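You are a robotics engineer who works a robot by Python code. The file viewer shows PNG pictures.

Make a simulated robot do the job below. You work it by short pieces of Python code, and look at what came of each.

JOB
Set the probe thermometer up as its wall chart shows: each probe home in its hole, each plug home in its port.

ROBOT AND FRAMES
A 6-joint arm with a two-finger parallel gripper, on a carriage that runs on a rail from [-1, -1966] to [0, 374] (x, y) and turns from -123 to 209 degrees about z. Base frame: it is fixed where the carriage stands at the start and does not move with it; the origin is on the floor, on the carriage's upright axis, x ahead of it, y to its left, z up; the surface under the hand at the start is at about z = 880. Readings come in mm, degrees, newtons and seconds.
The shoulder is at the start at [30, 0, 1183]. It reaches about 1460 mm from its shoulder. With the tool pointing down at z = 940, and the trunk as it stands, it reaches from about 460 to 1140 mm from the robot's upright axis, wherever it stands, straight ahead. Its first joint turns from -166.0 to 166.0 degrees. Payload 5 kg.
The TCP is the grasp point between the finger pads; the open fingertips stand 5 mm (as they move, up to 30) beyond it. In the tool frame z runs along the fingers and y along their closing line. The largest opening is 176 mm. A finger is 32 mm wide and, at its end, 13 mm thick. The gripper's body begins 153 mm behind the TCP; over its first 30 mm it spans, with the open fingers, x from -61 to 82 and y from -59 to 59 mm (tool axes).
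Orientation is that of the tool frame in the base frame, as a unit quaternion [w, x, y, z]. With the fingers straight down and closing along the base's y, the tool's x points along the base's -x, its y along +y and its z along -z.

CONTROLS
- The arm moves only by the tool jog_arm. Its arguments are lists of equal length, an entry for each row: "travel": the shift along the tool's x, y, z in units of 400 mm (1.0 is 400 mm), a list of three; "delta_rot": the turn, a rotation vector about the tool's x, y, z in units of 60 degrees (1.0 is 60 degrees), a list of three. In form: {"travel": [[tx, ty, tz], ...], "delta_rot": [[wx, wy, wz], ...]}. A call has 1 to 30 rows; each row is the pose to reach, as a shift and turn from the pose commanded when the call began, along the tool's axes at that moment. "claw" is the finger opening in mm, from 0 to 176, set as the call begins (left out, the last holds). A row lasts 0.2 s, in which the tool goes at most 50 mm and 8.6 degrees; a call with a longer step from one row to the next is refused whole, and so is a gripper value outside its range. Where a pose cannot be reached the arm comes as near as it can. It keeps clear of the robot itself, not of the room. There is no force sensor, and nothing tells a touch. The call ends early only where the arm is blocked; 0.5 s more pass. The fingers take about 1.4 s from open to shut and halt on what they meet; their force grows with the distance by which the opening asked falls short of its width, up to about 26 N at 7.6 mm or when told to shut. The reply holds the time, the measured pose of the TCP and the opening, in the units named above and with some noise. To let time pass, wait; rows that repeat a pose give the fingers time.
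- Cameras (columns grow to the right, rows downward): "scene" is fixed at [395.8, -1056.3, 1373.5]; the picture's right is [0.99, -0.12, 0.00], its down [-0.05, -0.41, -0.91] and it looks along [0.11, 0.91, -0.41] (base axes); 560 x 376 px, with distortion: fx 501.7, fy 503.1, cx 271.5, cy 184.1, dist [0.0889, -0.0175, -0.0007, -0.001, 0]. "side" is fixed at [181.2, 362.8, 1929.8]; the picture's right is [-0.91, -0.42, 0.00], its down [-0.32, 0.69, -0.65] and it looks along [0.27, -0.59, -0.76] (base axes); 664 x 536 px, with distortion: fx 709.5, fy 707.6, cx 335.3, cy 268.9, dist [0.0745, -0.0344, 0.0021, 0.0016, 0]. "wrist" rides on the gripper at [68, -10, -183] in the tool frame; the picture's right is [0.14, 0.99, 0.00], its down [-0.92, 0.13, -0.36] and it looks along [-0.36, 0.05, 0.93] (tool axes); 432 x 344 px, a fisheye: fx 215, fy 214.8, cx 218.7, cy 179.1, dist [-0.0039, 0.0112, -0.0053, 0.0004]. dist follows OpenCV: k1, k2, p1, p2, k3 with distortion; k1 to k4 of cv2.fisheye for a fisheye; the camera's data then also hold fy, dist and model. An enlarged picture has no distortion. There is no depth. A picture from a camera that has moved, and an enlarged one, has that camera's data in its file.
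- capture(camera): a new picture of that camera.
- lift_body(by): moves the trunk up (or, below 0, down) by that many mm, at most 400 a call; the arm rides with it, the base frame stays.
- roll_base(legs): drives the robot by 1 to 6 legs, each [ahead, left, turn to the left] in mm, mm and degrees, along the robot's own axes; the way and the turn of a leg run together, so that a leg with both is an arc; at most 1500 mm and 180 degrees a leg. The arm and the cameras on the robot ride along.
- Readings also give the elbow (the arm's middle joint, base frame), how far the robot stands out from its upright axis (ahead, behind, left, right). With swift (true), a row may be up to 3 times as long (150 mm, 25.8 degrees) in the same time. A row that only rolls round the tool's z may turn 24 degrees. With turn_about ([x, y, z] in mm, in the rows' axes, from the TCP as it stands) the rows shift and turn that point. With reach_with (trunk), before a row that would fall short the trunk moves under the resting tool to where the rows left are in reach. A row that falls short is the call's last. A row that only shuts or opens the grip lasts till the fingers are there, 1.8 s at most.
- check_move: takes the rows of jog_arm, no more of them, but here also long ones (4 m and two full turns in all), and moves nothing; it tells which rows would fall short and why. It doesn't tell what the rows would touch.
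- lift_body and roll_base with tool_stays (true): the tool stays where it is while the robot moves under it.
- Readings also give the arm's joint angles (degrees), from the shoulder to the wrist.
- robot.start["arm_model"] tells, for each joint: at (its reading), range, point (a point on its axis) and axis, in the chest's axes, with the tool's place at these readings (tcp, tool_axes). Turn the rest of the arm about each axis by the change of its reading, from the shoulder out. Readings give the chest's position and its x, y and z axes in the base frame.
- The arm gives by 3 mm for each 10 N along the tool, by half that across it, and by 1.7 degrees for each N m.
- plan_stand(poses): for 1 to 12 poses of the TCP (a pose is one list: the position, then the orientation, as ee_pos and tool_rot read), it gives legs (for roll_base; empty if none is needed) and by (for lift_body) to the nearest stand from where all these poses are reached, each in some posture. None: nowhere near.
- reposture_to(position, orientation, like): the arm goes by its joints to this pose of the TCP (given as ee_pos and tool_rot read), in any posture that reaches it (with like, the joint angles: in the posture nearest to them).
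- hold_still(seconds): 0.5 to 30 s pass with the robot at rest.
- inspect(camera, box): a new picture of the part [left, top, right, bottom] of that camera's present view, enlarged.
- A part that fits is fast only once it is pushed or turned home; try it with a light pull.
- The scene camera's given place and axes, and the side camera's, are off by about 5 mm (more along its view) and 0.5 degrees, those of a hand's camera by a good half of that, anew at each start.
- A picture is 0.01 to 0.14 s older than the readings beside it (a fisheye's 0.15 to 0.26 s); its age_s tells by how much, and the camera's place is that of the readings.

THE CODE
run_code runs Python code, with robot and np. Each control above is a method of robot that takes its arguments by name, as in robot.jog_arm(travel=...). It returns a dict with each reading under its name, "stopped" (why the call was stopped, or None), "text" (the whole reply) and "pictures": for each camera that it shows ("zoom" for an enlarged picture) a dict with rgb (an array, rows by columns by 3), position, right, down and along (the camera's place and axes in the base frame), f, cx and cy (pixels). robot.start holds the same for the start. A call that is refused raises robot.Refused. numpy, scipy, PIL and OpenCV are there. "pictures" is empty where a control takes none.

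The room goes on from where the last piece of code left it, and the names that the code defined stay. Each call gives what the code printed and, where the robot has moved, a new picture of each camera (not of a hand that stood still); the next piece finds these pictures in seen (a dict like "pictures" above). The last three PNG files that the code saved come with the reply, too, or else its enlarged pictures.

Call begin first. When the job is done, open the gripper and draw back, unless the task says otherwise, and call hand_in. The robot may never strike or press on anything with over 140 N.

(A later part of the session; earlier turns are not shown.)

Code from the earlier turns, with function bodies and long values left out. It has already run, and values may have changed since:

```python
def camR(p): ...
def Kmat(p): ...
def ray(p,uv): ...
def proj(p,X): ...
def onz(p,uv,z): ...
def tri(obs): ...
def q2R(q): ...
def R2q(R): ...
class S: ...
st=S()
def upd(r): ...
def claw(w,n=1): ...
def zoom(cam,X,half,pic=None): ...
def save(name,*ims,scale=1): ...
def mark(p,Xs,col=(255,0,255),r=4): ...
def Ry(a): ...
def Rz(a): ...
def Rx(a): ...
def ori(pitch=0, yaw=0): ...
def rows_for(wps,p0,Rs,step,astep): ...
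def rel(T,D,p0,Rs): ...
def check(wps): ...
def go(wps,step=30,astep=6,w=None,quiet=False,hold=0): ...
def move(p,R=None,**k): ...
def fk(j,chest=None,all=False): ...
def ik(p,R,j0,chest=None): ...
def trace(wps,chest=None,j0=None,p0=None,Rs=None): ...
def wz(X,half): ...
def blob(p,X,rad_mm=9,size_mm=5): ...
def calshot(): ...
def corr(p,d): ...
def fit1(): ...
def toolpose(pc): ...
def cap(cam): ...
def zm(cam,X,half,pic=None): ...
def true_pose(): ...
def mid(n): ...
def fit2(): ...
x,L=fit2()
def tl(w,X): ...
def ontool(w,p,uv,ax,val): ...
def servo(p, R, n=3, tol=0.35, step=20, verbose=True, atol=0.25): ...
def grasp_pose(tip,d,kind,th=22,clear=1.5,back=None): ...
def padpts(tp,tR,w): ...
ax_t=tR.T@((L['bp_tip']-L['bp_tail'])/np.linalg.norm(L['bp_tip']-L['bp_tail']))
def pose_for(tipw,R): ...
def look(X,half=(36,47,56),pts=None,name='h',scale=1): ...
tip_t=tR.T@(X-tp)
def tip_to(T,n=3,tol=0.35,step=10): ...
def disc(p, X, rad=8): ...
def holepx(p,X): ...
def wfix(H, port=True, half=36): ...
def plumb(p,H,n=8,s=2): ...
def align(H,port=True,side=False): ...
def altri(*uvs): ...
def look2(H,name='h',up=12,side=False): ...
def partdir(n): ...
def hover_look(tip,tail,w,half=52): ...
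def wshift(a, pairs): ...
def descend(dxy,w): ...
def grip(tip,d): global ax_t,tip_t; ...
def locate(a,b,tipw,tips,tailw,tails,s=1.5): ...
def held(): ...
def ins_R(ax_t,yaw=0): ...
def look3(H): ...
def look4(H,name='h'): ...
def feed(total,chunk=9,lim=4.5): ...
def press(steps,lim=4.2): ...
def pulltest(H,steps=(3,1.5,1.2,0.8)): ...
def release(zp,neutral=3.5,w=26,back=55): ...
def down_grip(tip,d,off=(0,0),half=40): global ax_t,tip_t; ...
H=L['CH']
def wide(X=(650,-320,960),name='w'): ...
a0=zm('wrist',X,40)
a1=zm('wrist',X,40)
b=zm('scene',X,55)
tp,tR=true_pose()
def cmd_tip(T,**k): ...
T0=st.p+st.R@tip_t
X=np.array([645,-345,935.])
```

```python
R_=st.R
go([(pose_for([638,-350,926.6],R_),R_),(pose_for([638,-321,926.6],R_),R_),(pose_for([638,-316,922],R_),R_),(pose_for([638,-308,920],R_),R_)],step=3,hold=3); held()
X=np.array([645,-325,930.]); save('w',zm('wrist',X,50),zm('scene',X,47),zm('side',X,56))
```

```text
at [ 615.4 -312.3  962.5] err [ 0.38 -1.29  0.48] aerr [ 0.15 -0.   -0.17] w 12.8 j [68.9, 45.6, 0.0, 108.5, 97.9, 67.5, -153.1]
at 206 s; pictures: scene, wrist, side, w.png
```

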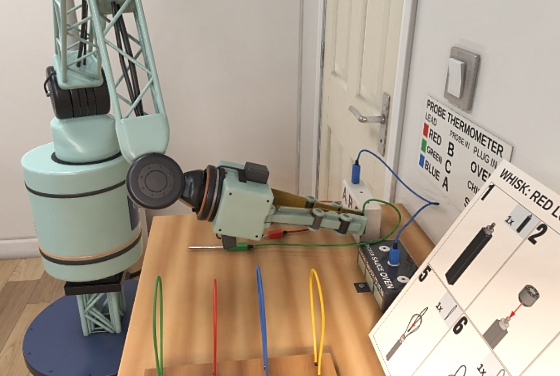

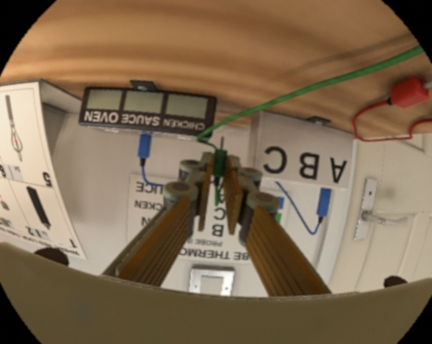

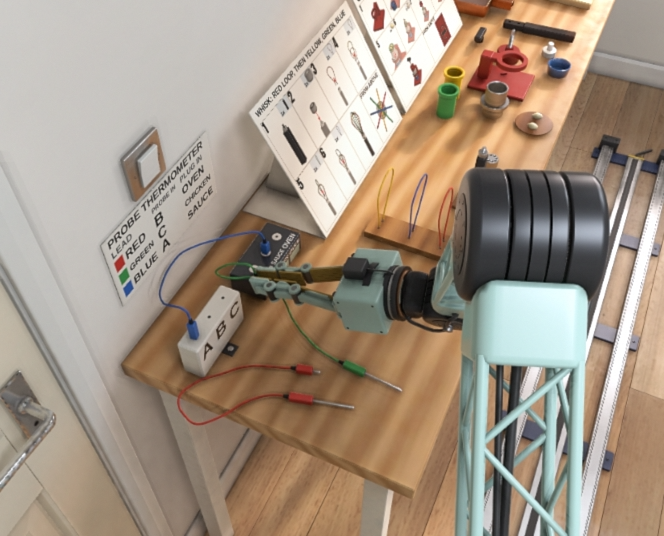

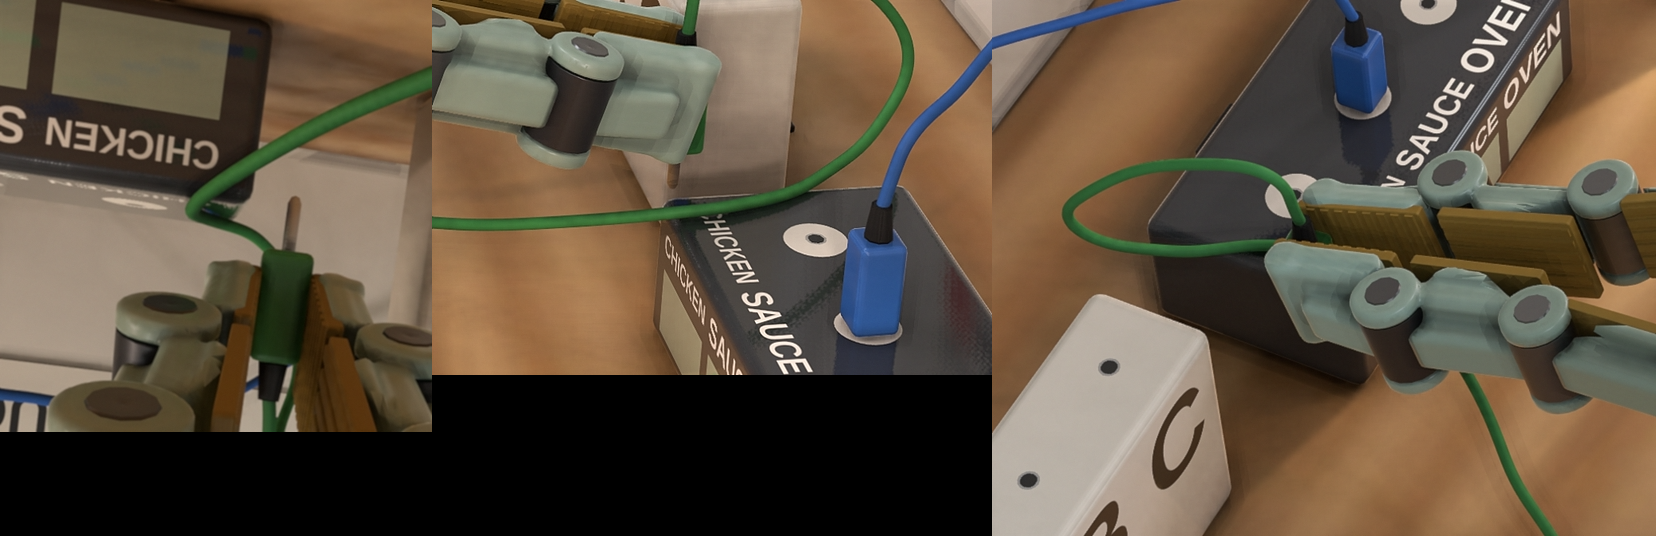

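```python
cmd_tip([640,-310,940],step=5); cmd_tip([H[0],H[1],940],step=5); cmd_tip([H[0],H[1],928.5],step=3,hold=3); held()
def align2(H,side=False):
    # plumb lines drawn by the readings; compare by eye with the hole as seen
    f=cap('wrist'); a=zm('wrist',H,36,pic=f); tp,tR=toolpose(a); b=zm('scene',H+[0,0,10],47)
    i1,o1=plumb(a,H); i2,o2=plumb(b,H); ims=[i1,i2]; st.al=[(a,o1),(b,o2)]
    c=zm('side',H+[0,0,10],56); i3,o3=plumb(c,H); ims.append(i3); st.al.append((c,o3))
    save('al',*ims); print('tip-H by readings',tp+tR@tip_t-H,st.mp+tR@tip_t-H,'axis',tR@ax_t,'w',st.last['gripper_width'])
align2(H)
```

```text
tip-H by readings [ 0.36 -0.9   2.77] [-0.14 -1.16  1.58] axis [-0.  0. -1.] w 12.8
at 211 s; pictures: scene, wrist, side, al.png
```

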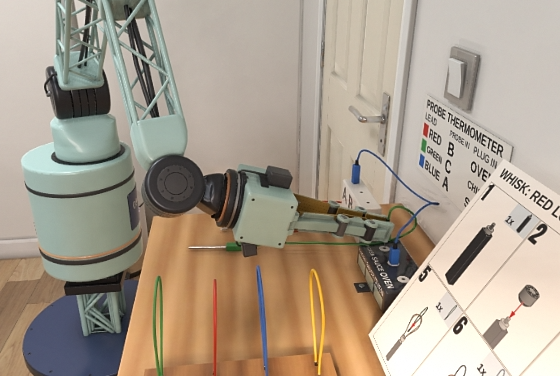

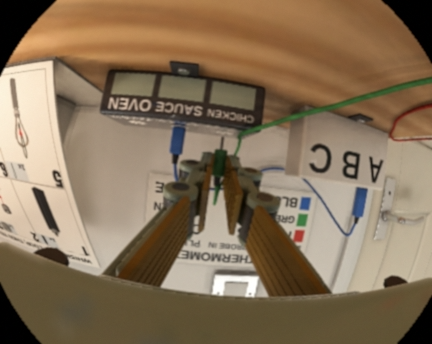

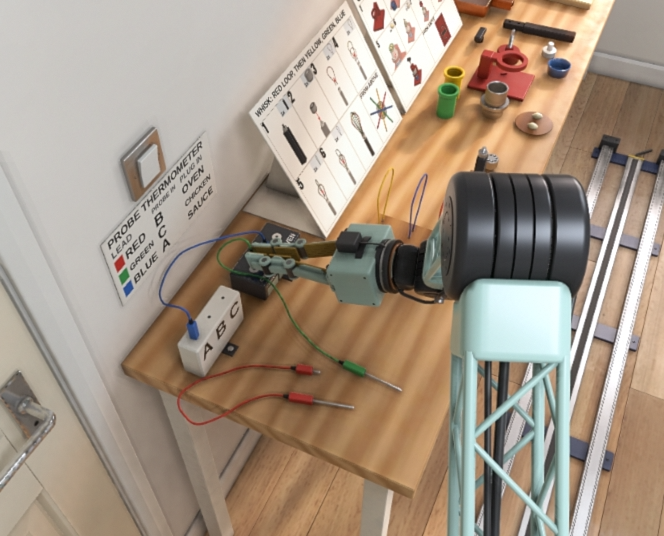

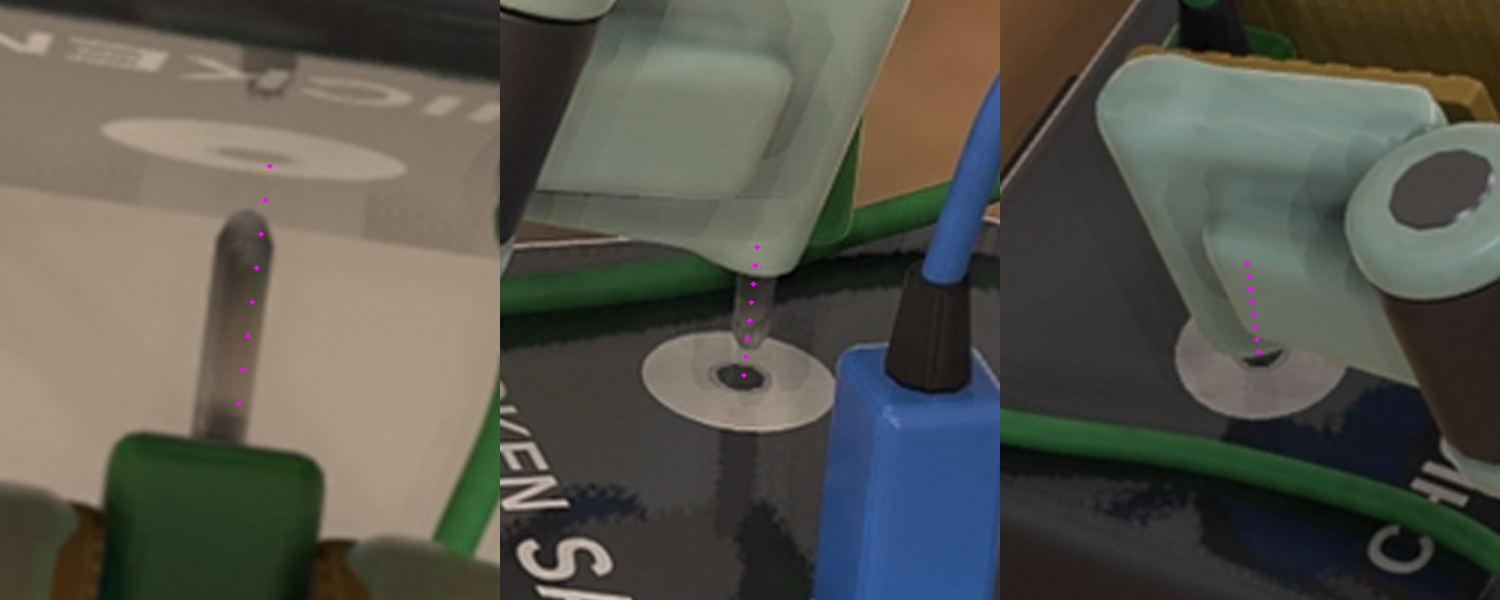

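```python
move(st.p+[-0.5,0,-2],step=2,hold=1,quiet=True); move(st.p+[0,0,-7],step=2,hold=2); _=look2(H,side=True)
```

```text
at [ 644.6 -352.5  961.2] err [-0.55  0.08 -0.32] aerr [ 0.18 -0.1  -0.01] w 12.8 j [68.0, 48.1, 0.0, 101.4, 96.8, 66.5, -148.0]
tip-H [ 0.64 -0.18 -7.4 ] true-cmd [ 1.15 -0.36 -0.24] read-cmd [-0.55  0.08 -0.32] axis [-0.  0. -1.] w 12.8
at 213 s; pictures: scene, wrist, side, h.png
```

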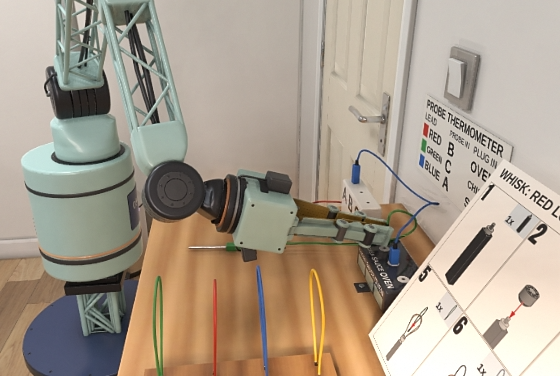

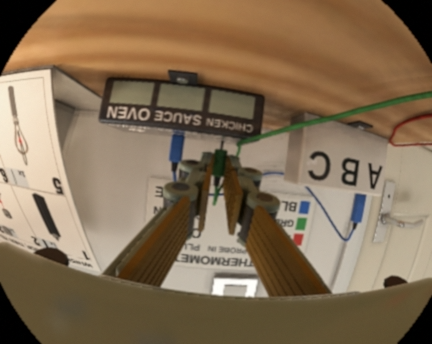

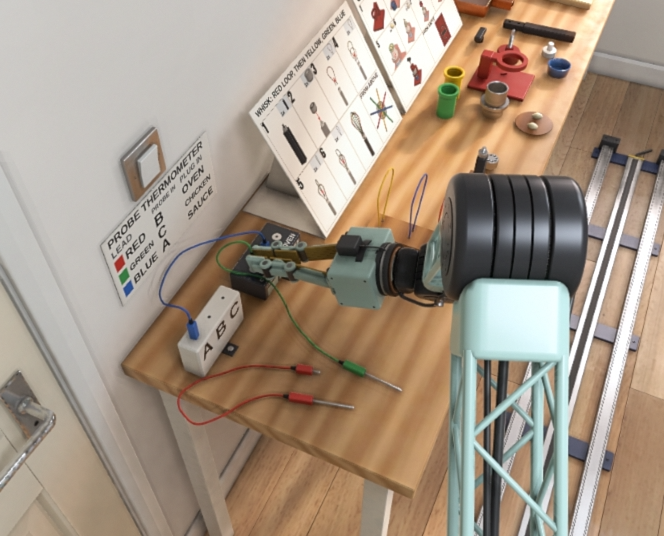

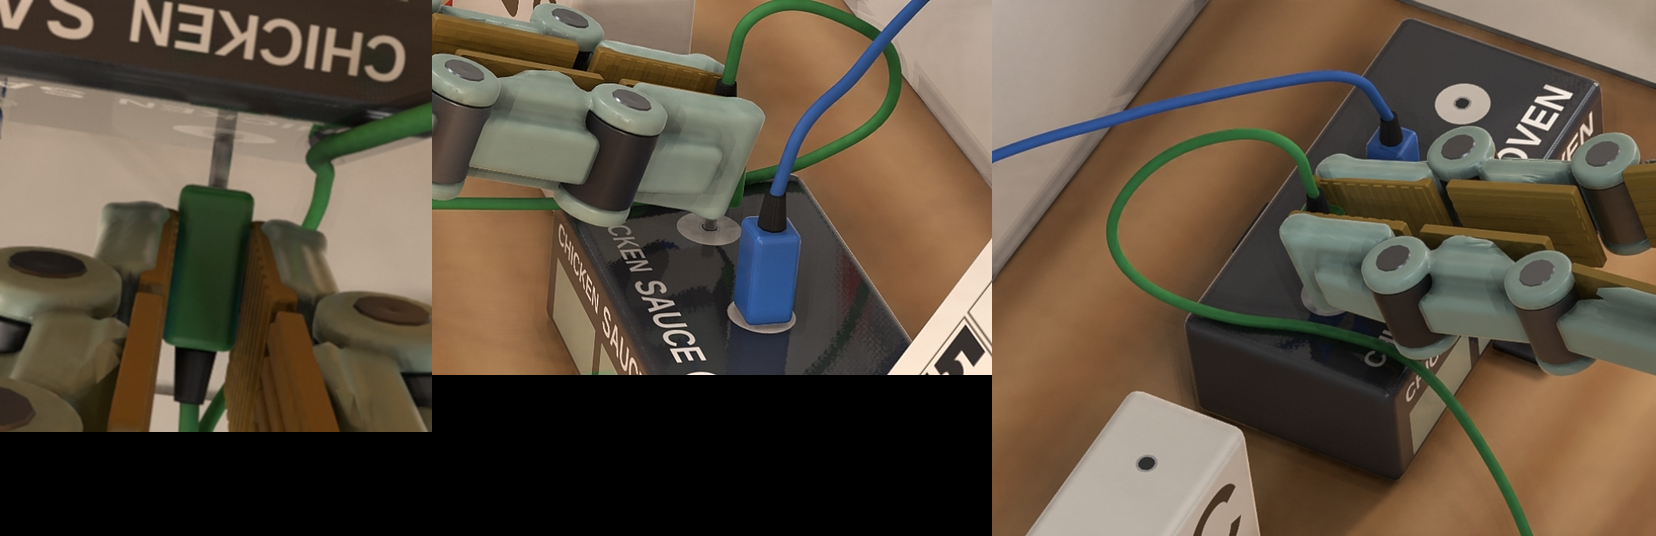

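```python
press([4,3,2,1.5,1.2,1.0,1.0],lim=3.6); _=look2(H,up=8)
```

```text
cmd z 957.5 z 959.6 give [-1.55 -0.04  2.07] w 12.8
cmd z 954.5 z 958.3 give [ 0.3  -0.31  3.78] w 12.8
tip-H [ 0.2   0.07 -9.94] true-cmd [ 0.46 -0.09  4.08] read-cmd [ 0.15 -0.52  3.48] axis [ 0.01  0.   -1.  ] w 12.8
at 215 s; pictures: scene, wrist, side, h.png
```

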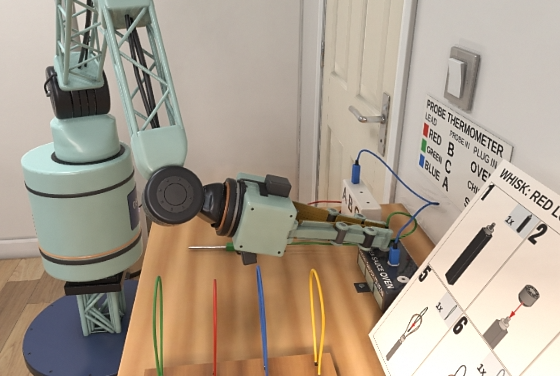

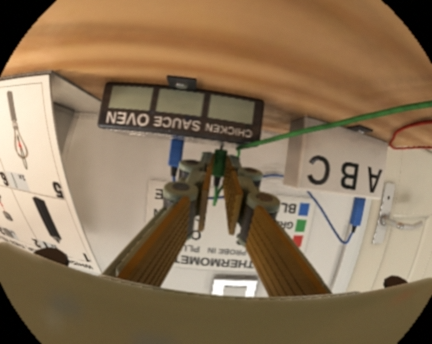

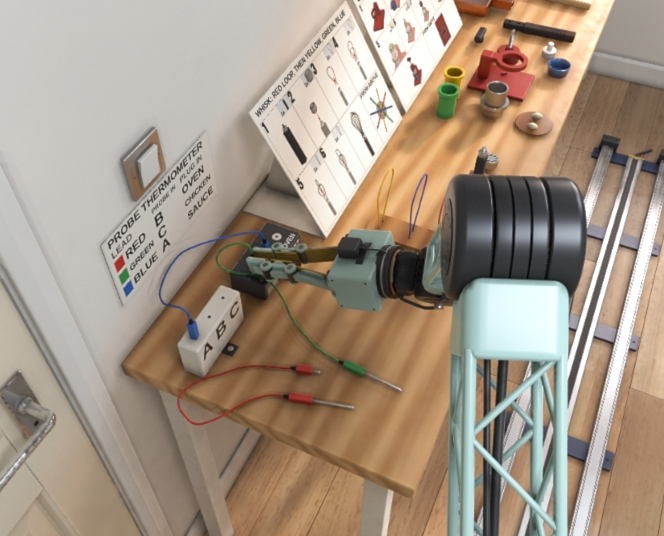

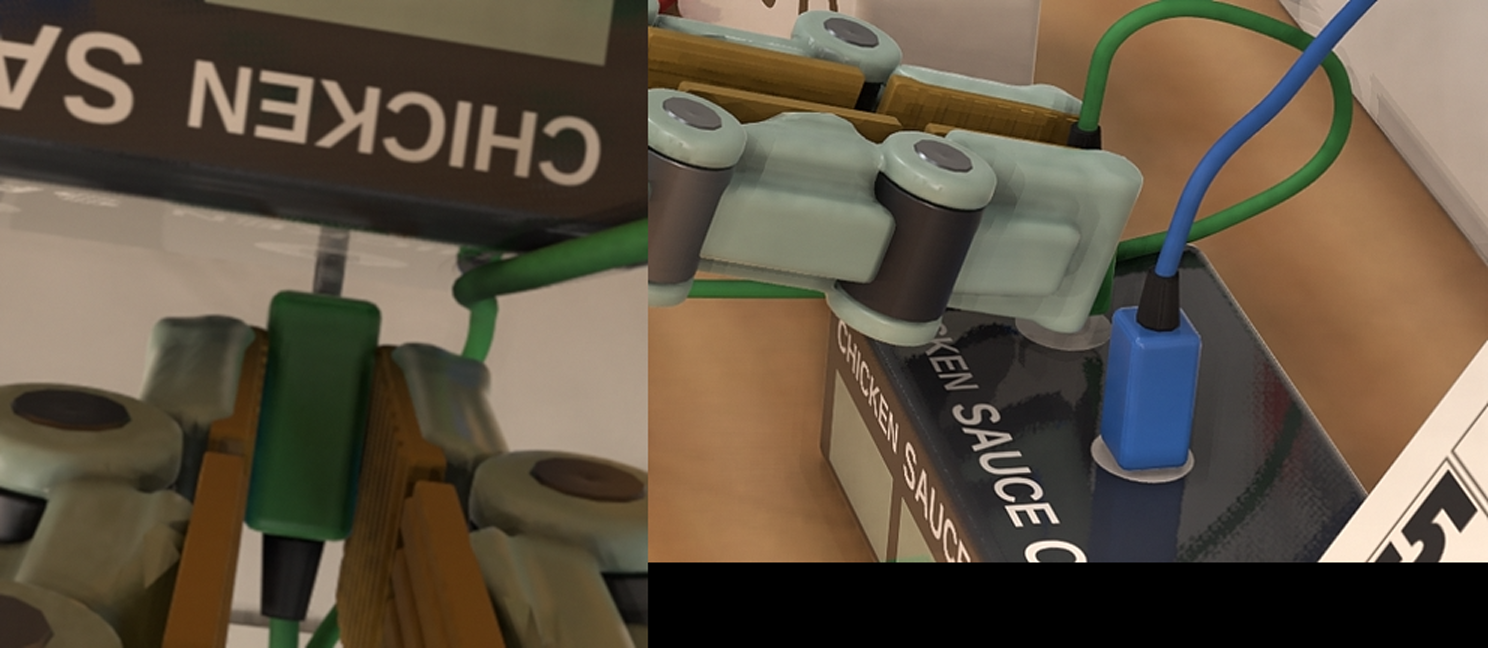

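```python
press([1.5,1.5,1.5,1.5,1.0],lim=6); _=look2(H,up=8)
```

```text
cmd z 953.0 z 956.1 give [-0.14 -1.11  3.08] w 12.8
cmd z 951.5 z 953.4 give [-1.07 -0.31  1.87] w 12.8
cmd z 950.0 z 953.3 give [ 0.04 -0.31  3.23] w 12.8
cmd z 948.5 z 953.0 give [-0.63  0.02  4.52] w 12.8
cmd z 947.5 z 953.4 give [-0.15  0.49  5.9 ] w 12.8
tip-H [ -0.06   1.24 -13.81] true-cmd [-0.14  1.2   7.02] read-cmd [-0.15 -0.22  4.78] axis [ 0.01  0.   -1.  ] w 12.8
at 219 s; pictures: scene, wrist, side, h.png
```

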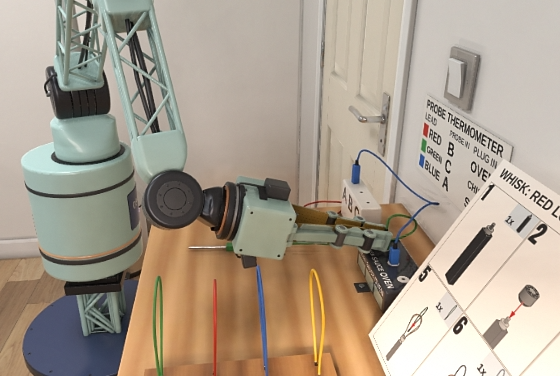

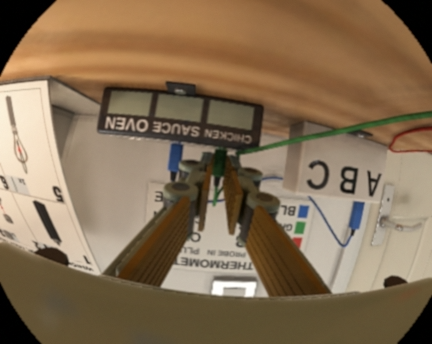

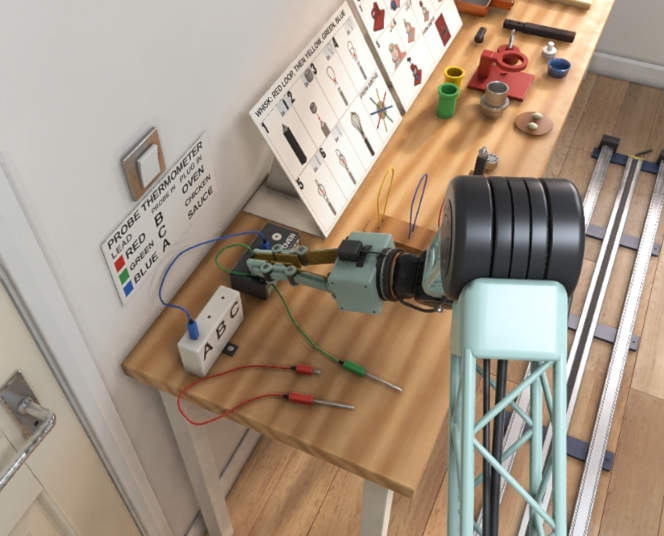

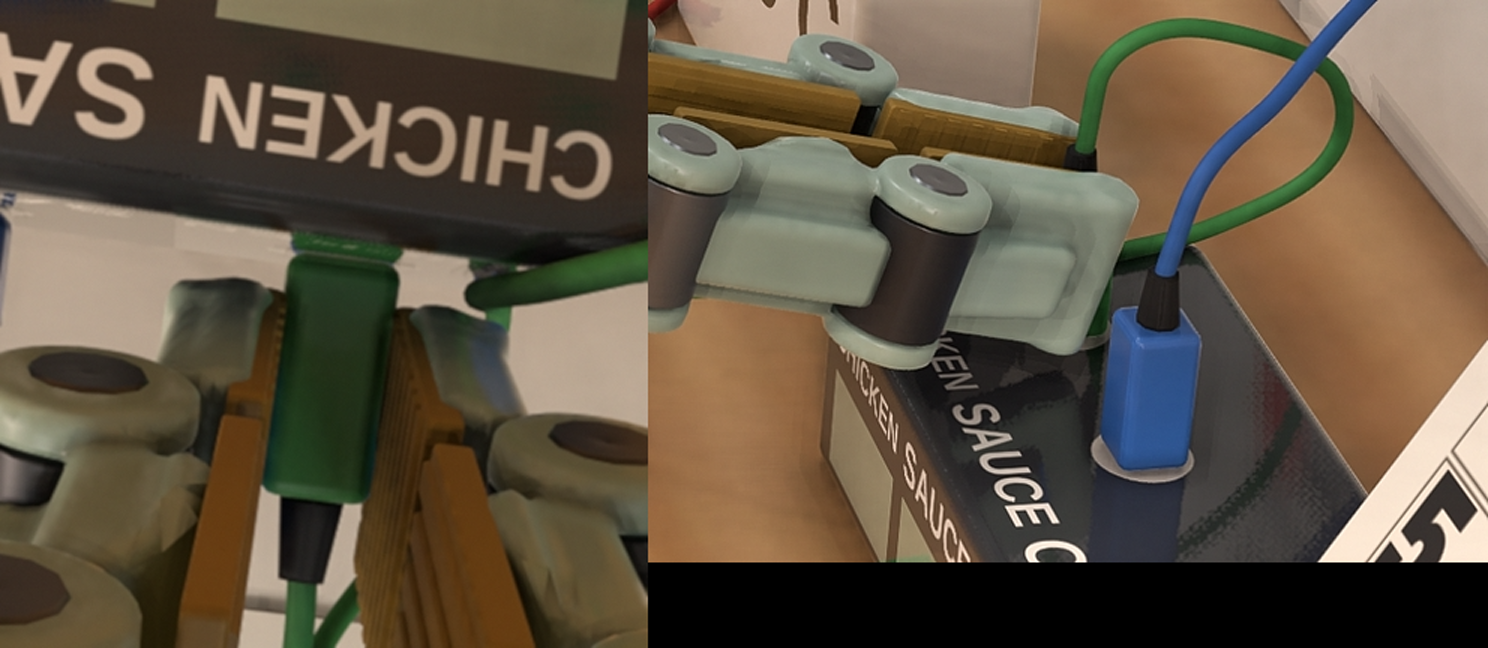

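```python
zp=pulltest(H,steps=(4,1.8,1.2,0.8))
```

```text
4.0 z 952.5 give [-0.15 -0.79  0.95]
5.8 z 953.4 give [-0.42 -0.33  0.08]
7.0 z 953.1 give [-0.54 -0.42 -1.43]
7.8 z 953.6 give [ 0.05 -0.08 -1.7 ]
at 222 s; pictures: scene, wrist, side, pull.png
```

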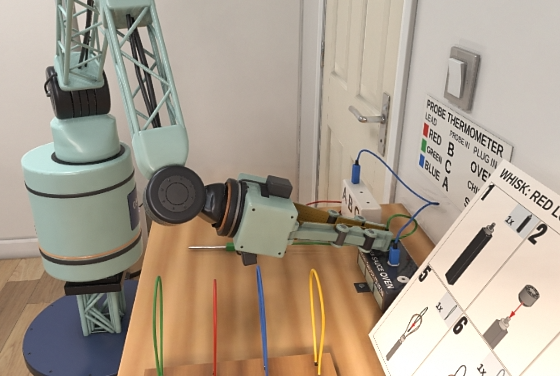

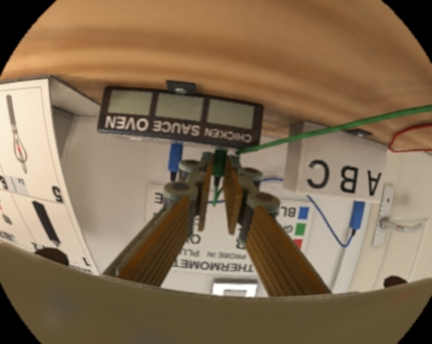

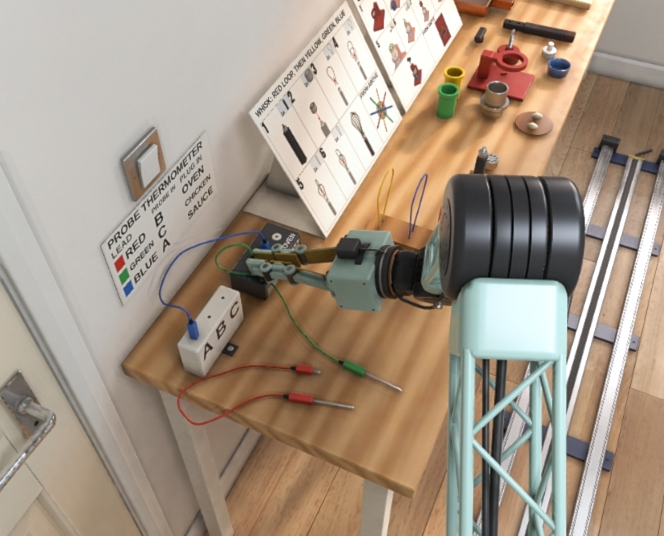

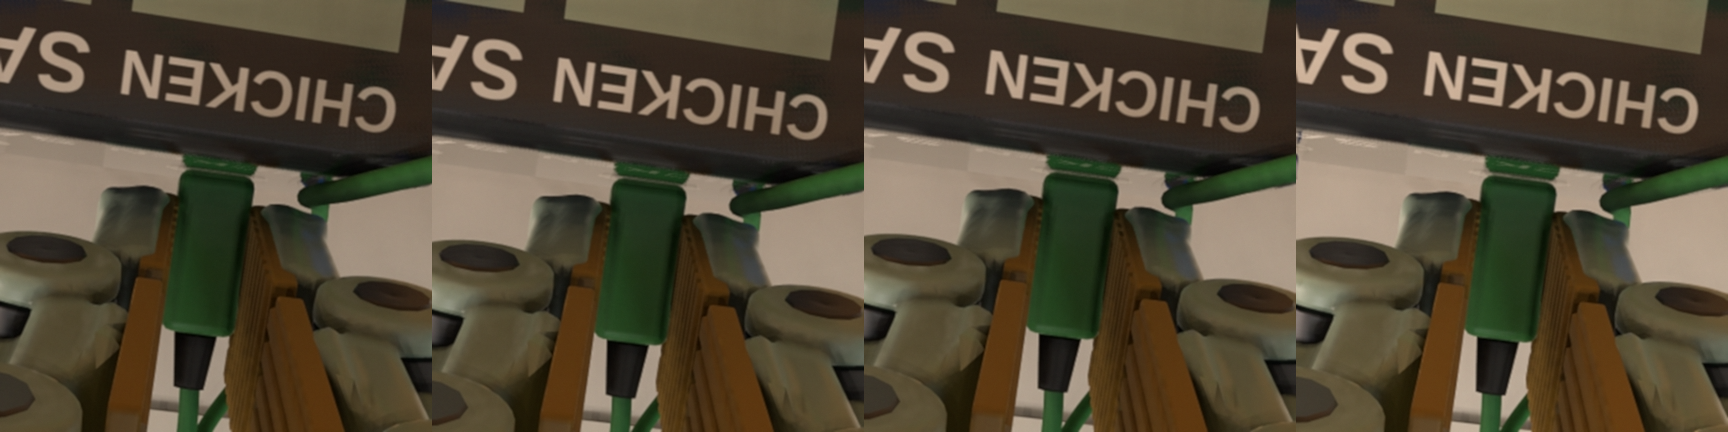

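```python
release(zp+2,neutral=3.7,w=24); _=look2(H,side=True,up=15,name='rel')
scn=cap('scene'); b=zm('scene',[400,-265,888],60)
go([([540,-340,1040],ori(45)),([440,-270,1010],ori(0,-5)),([432,-268,965],ori(-12,-6))],step=22,astep=5,w=40,hold=2)
X=np.array([400,-262,888.]); a=zm('wrist',X,56); b=zm('scene',X,47); save('h',a,b,scale=1.5)
```

```text
at [ 593.5 -359.   974.6] err [ 0.88 -2.75  0.51] aerr [ 0.08  0.15 -0.08] w 23.9 j [71.6, 46.5, 0.0, 103.3, 93.7, 68.3, -148.3]
tip-H [-52.09  -5.04   5.91] true-cmd [ 1.05 -1.43  0.56] read-cmd [ 0.88 -2.75  0.51] axis [-0.  0. -1.] w 23.9
at [ 433.3 -269.3  964.2] err [ 1.3 -1.3 -0.8] aerr [ 0.02 -0.04 -0.34] w 40.0 j [53.4, 33.7, 0.0, 95.8, -10.3, 59.1, -41.2]
at 232 s; pictures: scene, wrist, side, rel.png, h.png
```

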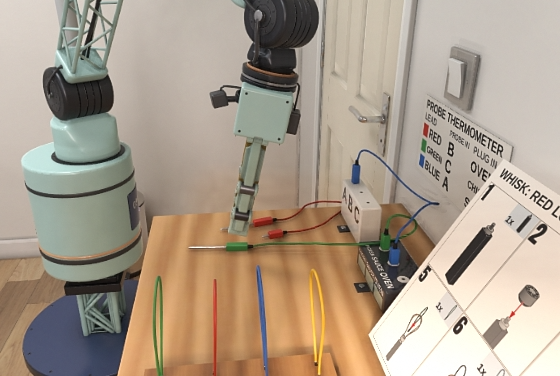

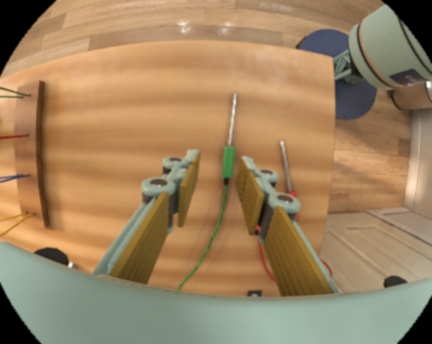

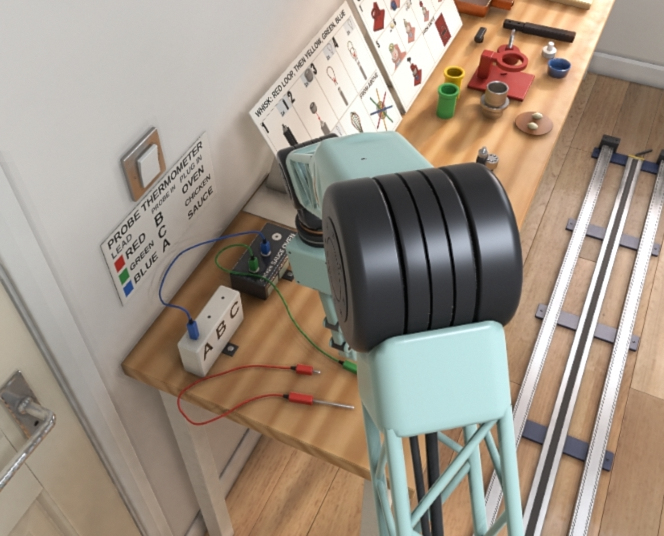

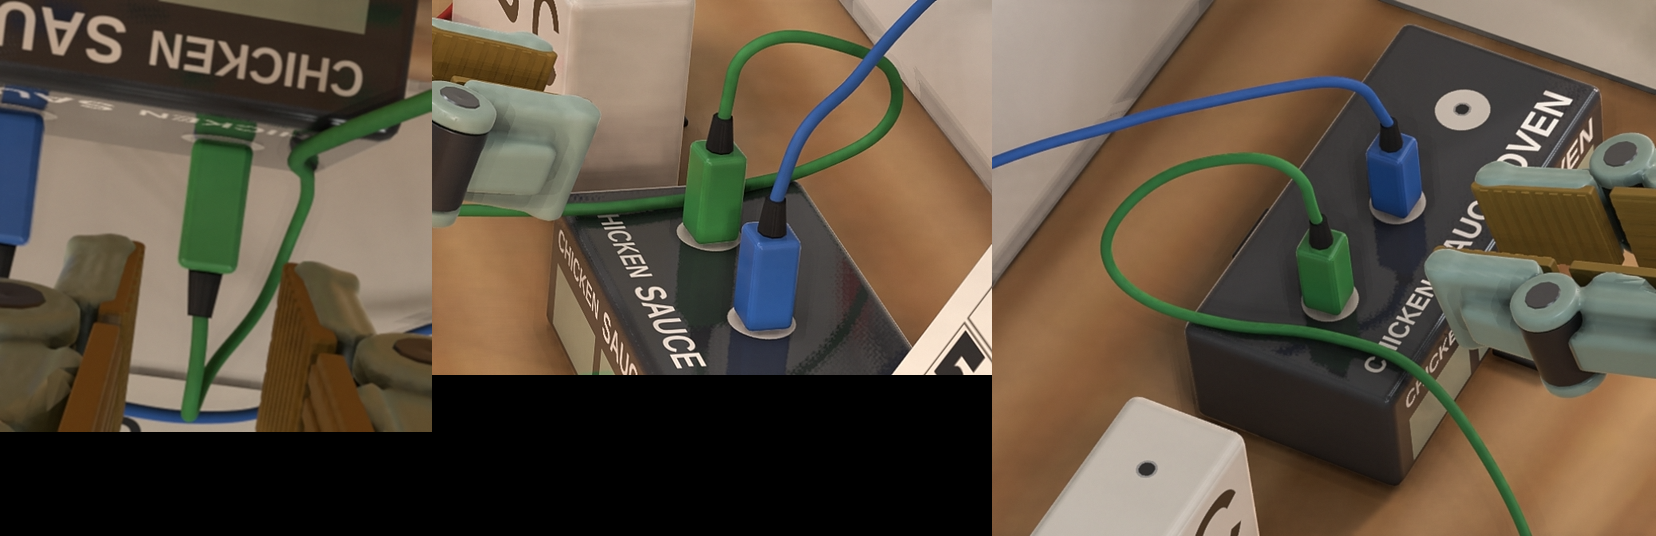

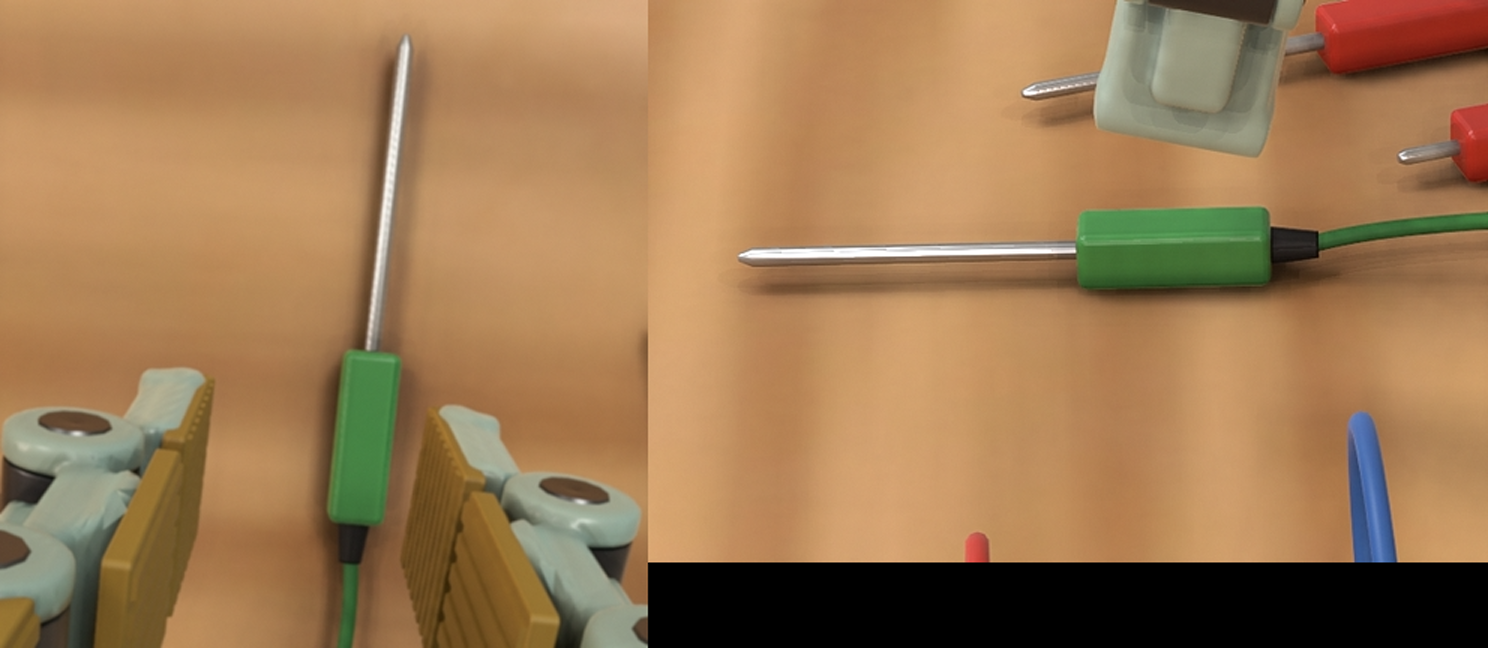

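```python
L['gpr_tip'],L['gpr_tail']=locate(a,b,(406,34),(738,257),(349,563),(1319,243))
gp,gR=grasp_pose(L['gpr_tip'],partdir('gpr'),'probe',th=12,clear=0.3,back=4)
go([(gp+[0,0,25],gR)],w=26,step=15,hold=2)
a,b=hover_look(L['gpr_tip'],L['gpr_tail'],26,half=58); tp,tR=toolpose(a); print(tp-gp,st.mp-gp)
```

```text
[ 332.93 -245.63  889.01] [0.03, 0.03] scene on z [ 332.89 -244.63  888.4 ]
[ 452.59 -254.43  888.88] [0.17, 0.17] scene on z [ 452.48 -253.7   888.4 ]
len 119.98071304016028 yaw -4.207854282033998
at [ 429.6 -254.1  937.6] err [1.04 0.17 1.33] aerr [-0.13 -0.39 -0.16] w 26.0 j [52.9, 33.9, 0.0, 99.4, -10.8, 54.8, -41.6]
[ 0.87  1.08 25.26] [ 1.04  0.17 26.33]
at 233 s; pictures: scene, wrist, side, h.png
```

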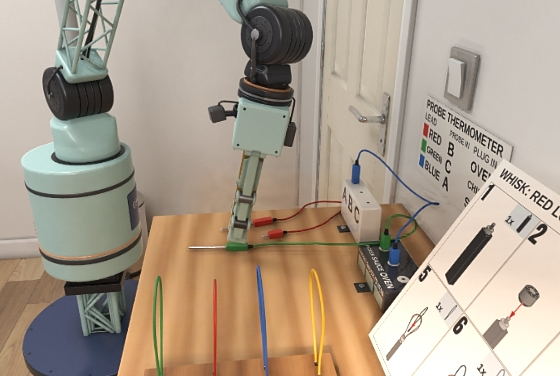

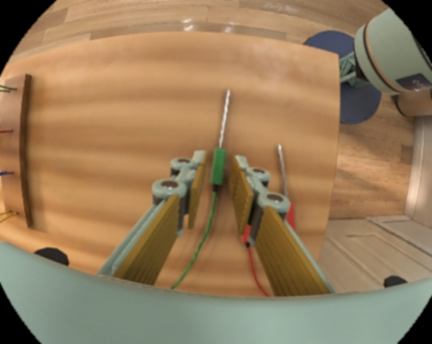

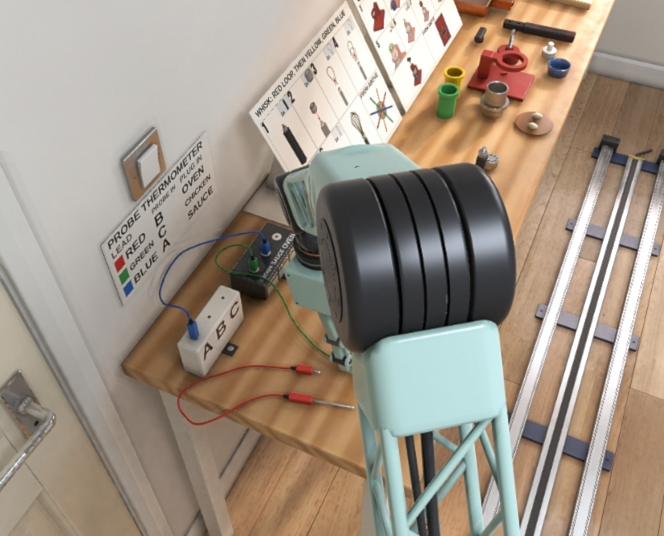

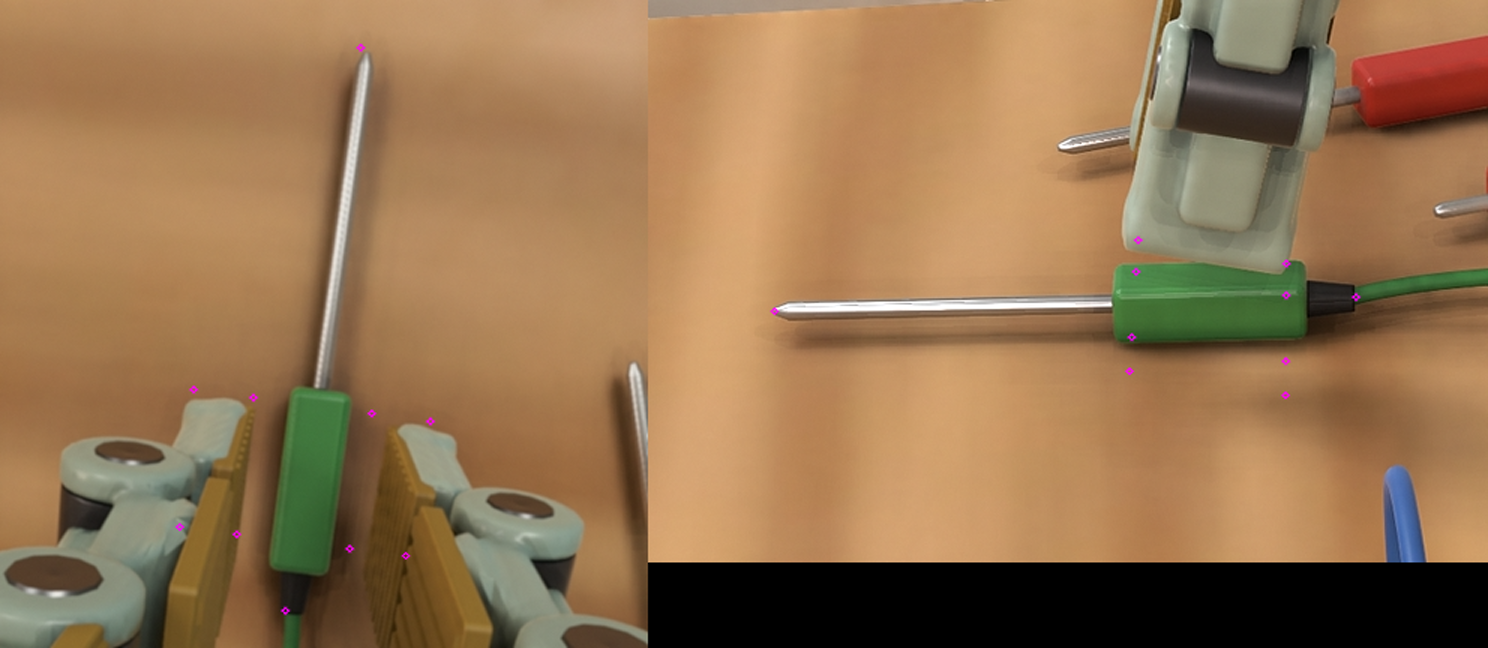

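```python
down_grip(L['gpr_tip'],partdir('gpr')*[1,1,0],off=(0,0),half=56)
```

```text
true-gp [-0.99 -0.98  3.12] read-gp [-0.96 -1.03  3.43]
true-gp [ 0.34 -0.61  0.29] read-gp [-0.06 -0.93 -0.87]
17 16.1
11 13.3
4 13.3
true-gp [ 0.18 -0.33 -0.08]
w 13.3 [89.37  1.4  41.99] [0.98 0.   0.21]
w 13.3
w 13.3
at 241 s; pictures: scene, wrist, side, g.png
```

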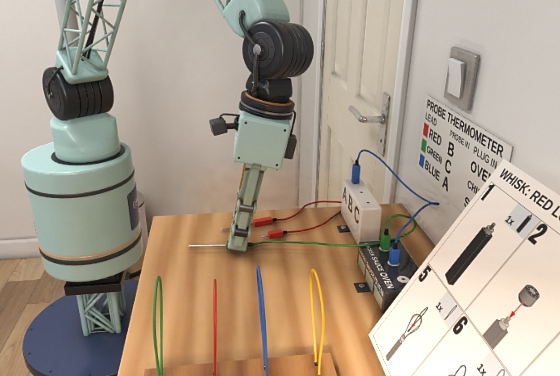

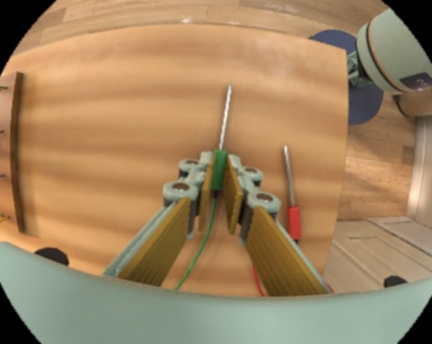

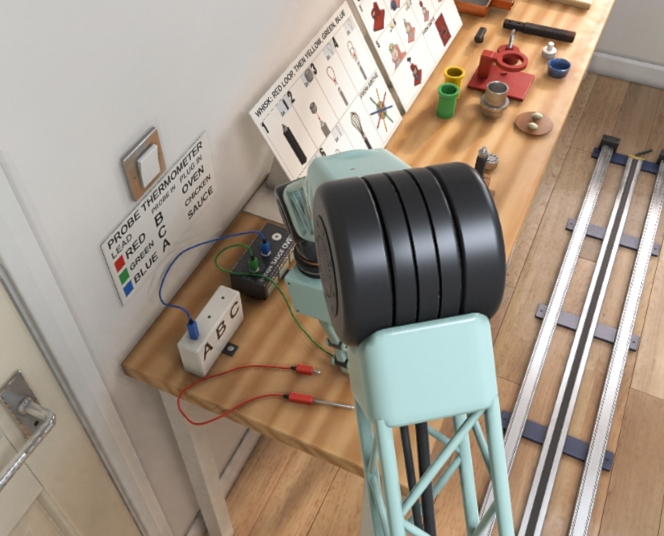

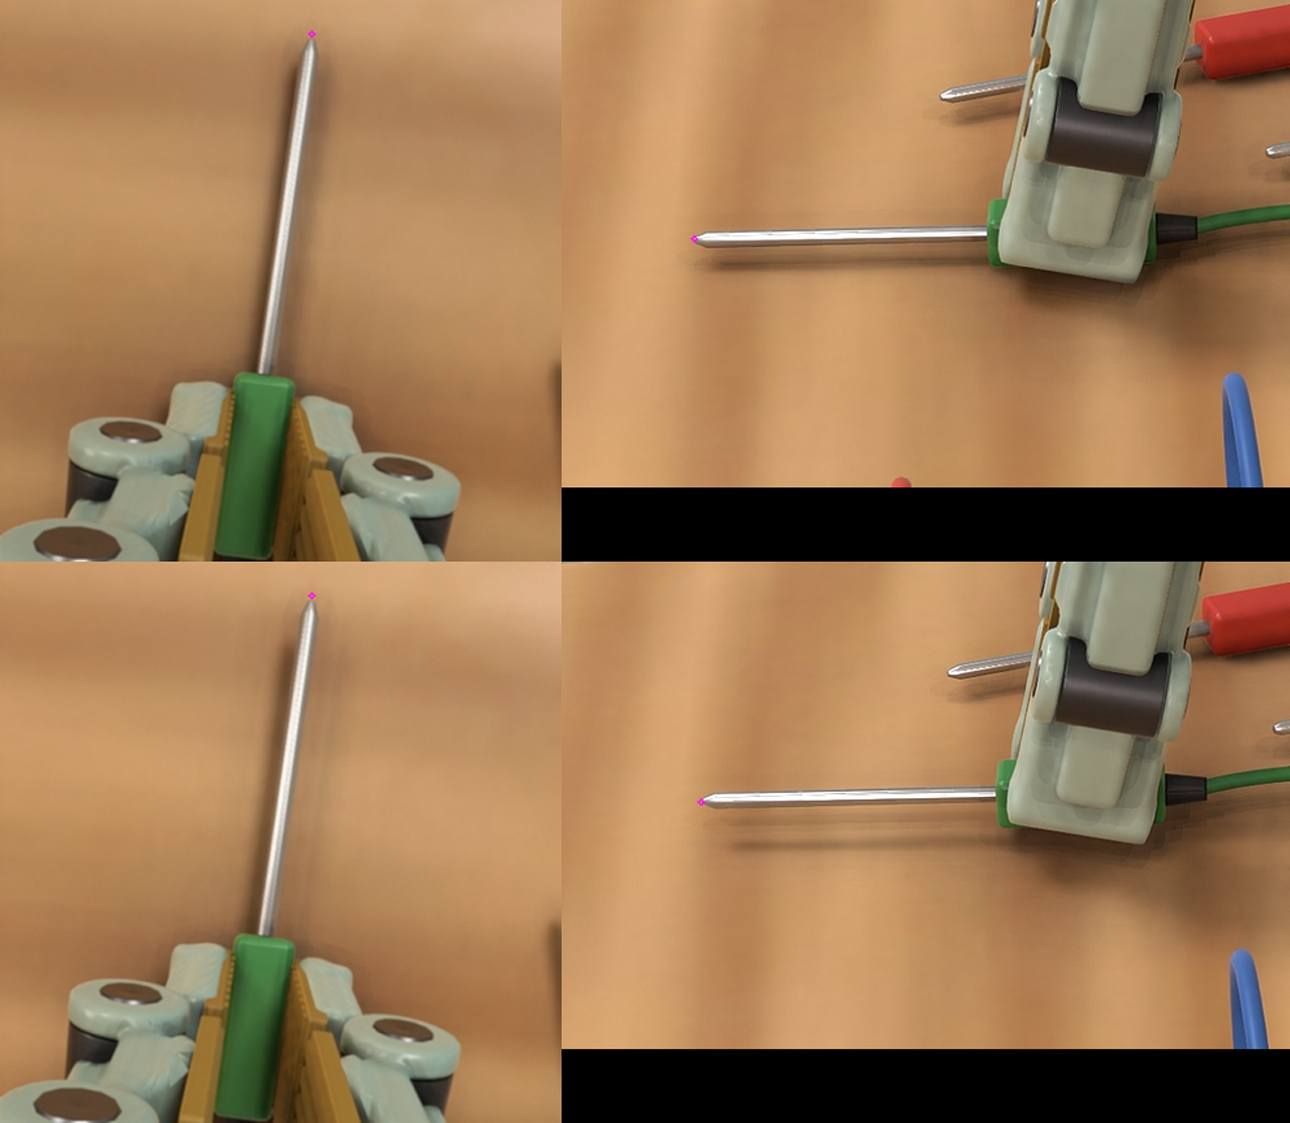

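```python
tip_t=tip_t-ax_t*0.8
go([(st.p+[0,0,12],st.R)],step=4,hold=2,quiet=True); held()
go([(st.p+[8,0,30],st.R)],step=10,quiet=True); held()
Ri=ins_R(ax_t,3); H=L['C']
wps=[([480,-270,1020],ori(0,0)),([530,-285,1090],ori(40,3)),(pose_for([610,-290,1020],Ri),Ri)]
check(wps+[(pose_for(H+[0,0,25],Ri),Ri),(pose_for(H+[0,0,-76],Ri),Ri)])
go(wps,step=15,astep=4,hold=2); held(); wide((660,-290,1020))
```

```text
every row is in reach
at [ 587.7 -295.1 1114.5] err [-0.22 -2.54 -0.92] aerr [ 0.08 -0.16  0.01] w 13.2 j [70.9, 34.6, 0.0, 111.3, 96.6, 71.1, -145.3]
at 249 s; pictures: scene, wrist, side, w.png
```

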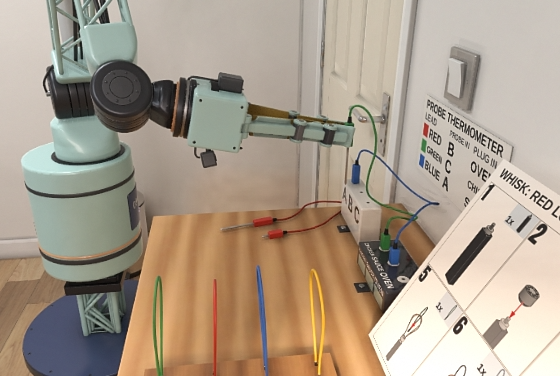

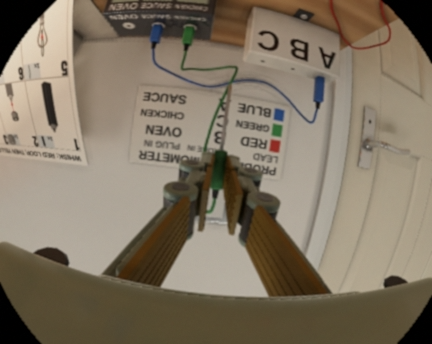

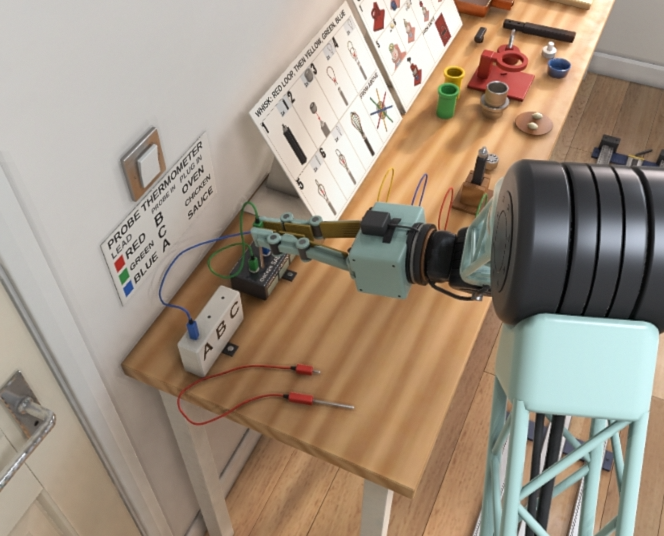

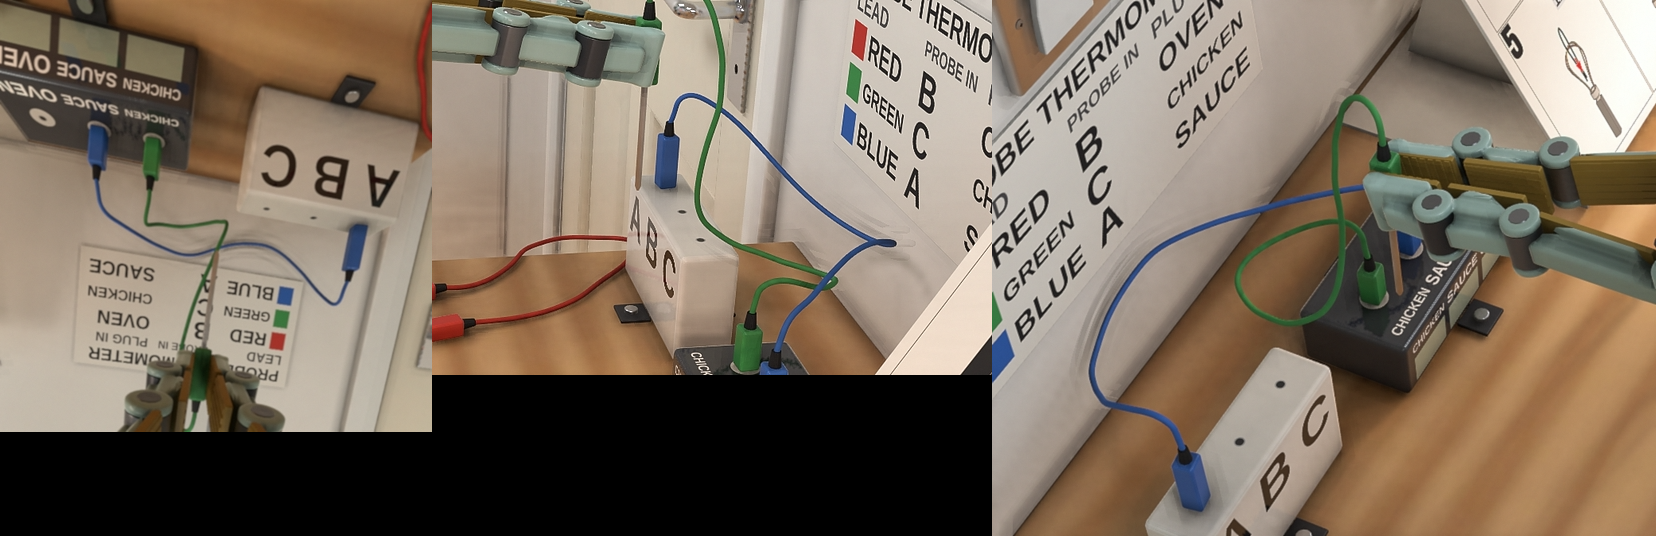

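```python
go([(pose_for([685,-292,1010],Ri),Ri),(pose_for([685,-255,995],Ri),Ri),(pose_for(H+[0,0,12],Ri),Ri)],step=10,hold=3); held()
wide((680,-270,1000)); a,b,c,tp,tR=look3(H)
```

```text
at [ 645.8 -248.5 1068.2] err [-0.76 -0.9  -0.82] aerr [-0.01 -0.16 -0.06] w 13.2 j [65.0, 36.9, 0.0, 115.0, 103.9, 69.1, -152.2]
tip-H [-0.83 -0.95 13.31] off [ 0.21 -0.86  0.32]
at 253 s; pictures: scene, wrist, side, w.png, h.png
```

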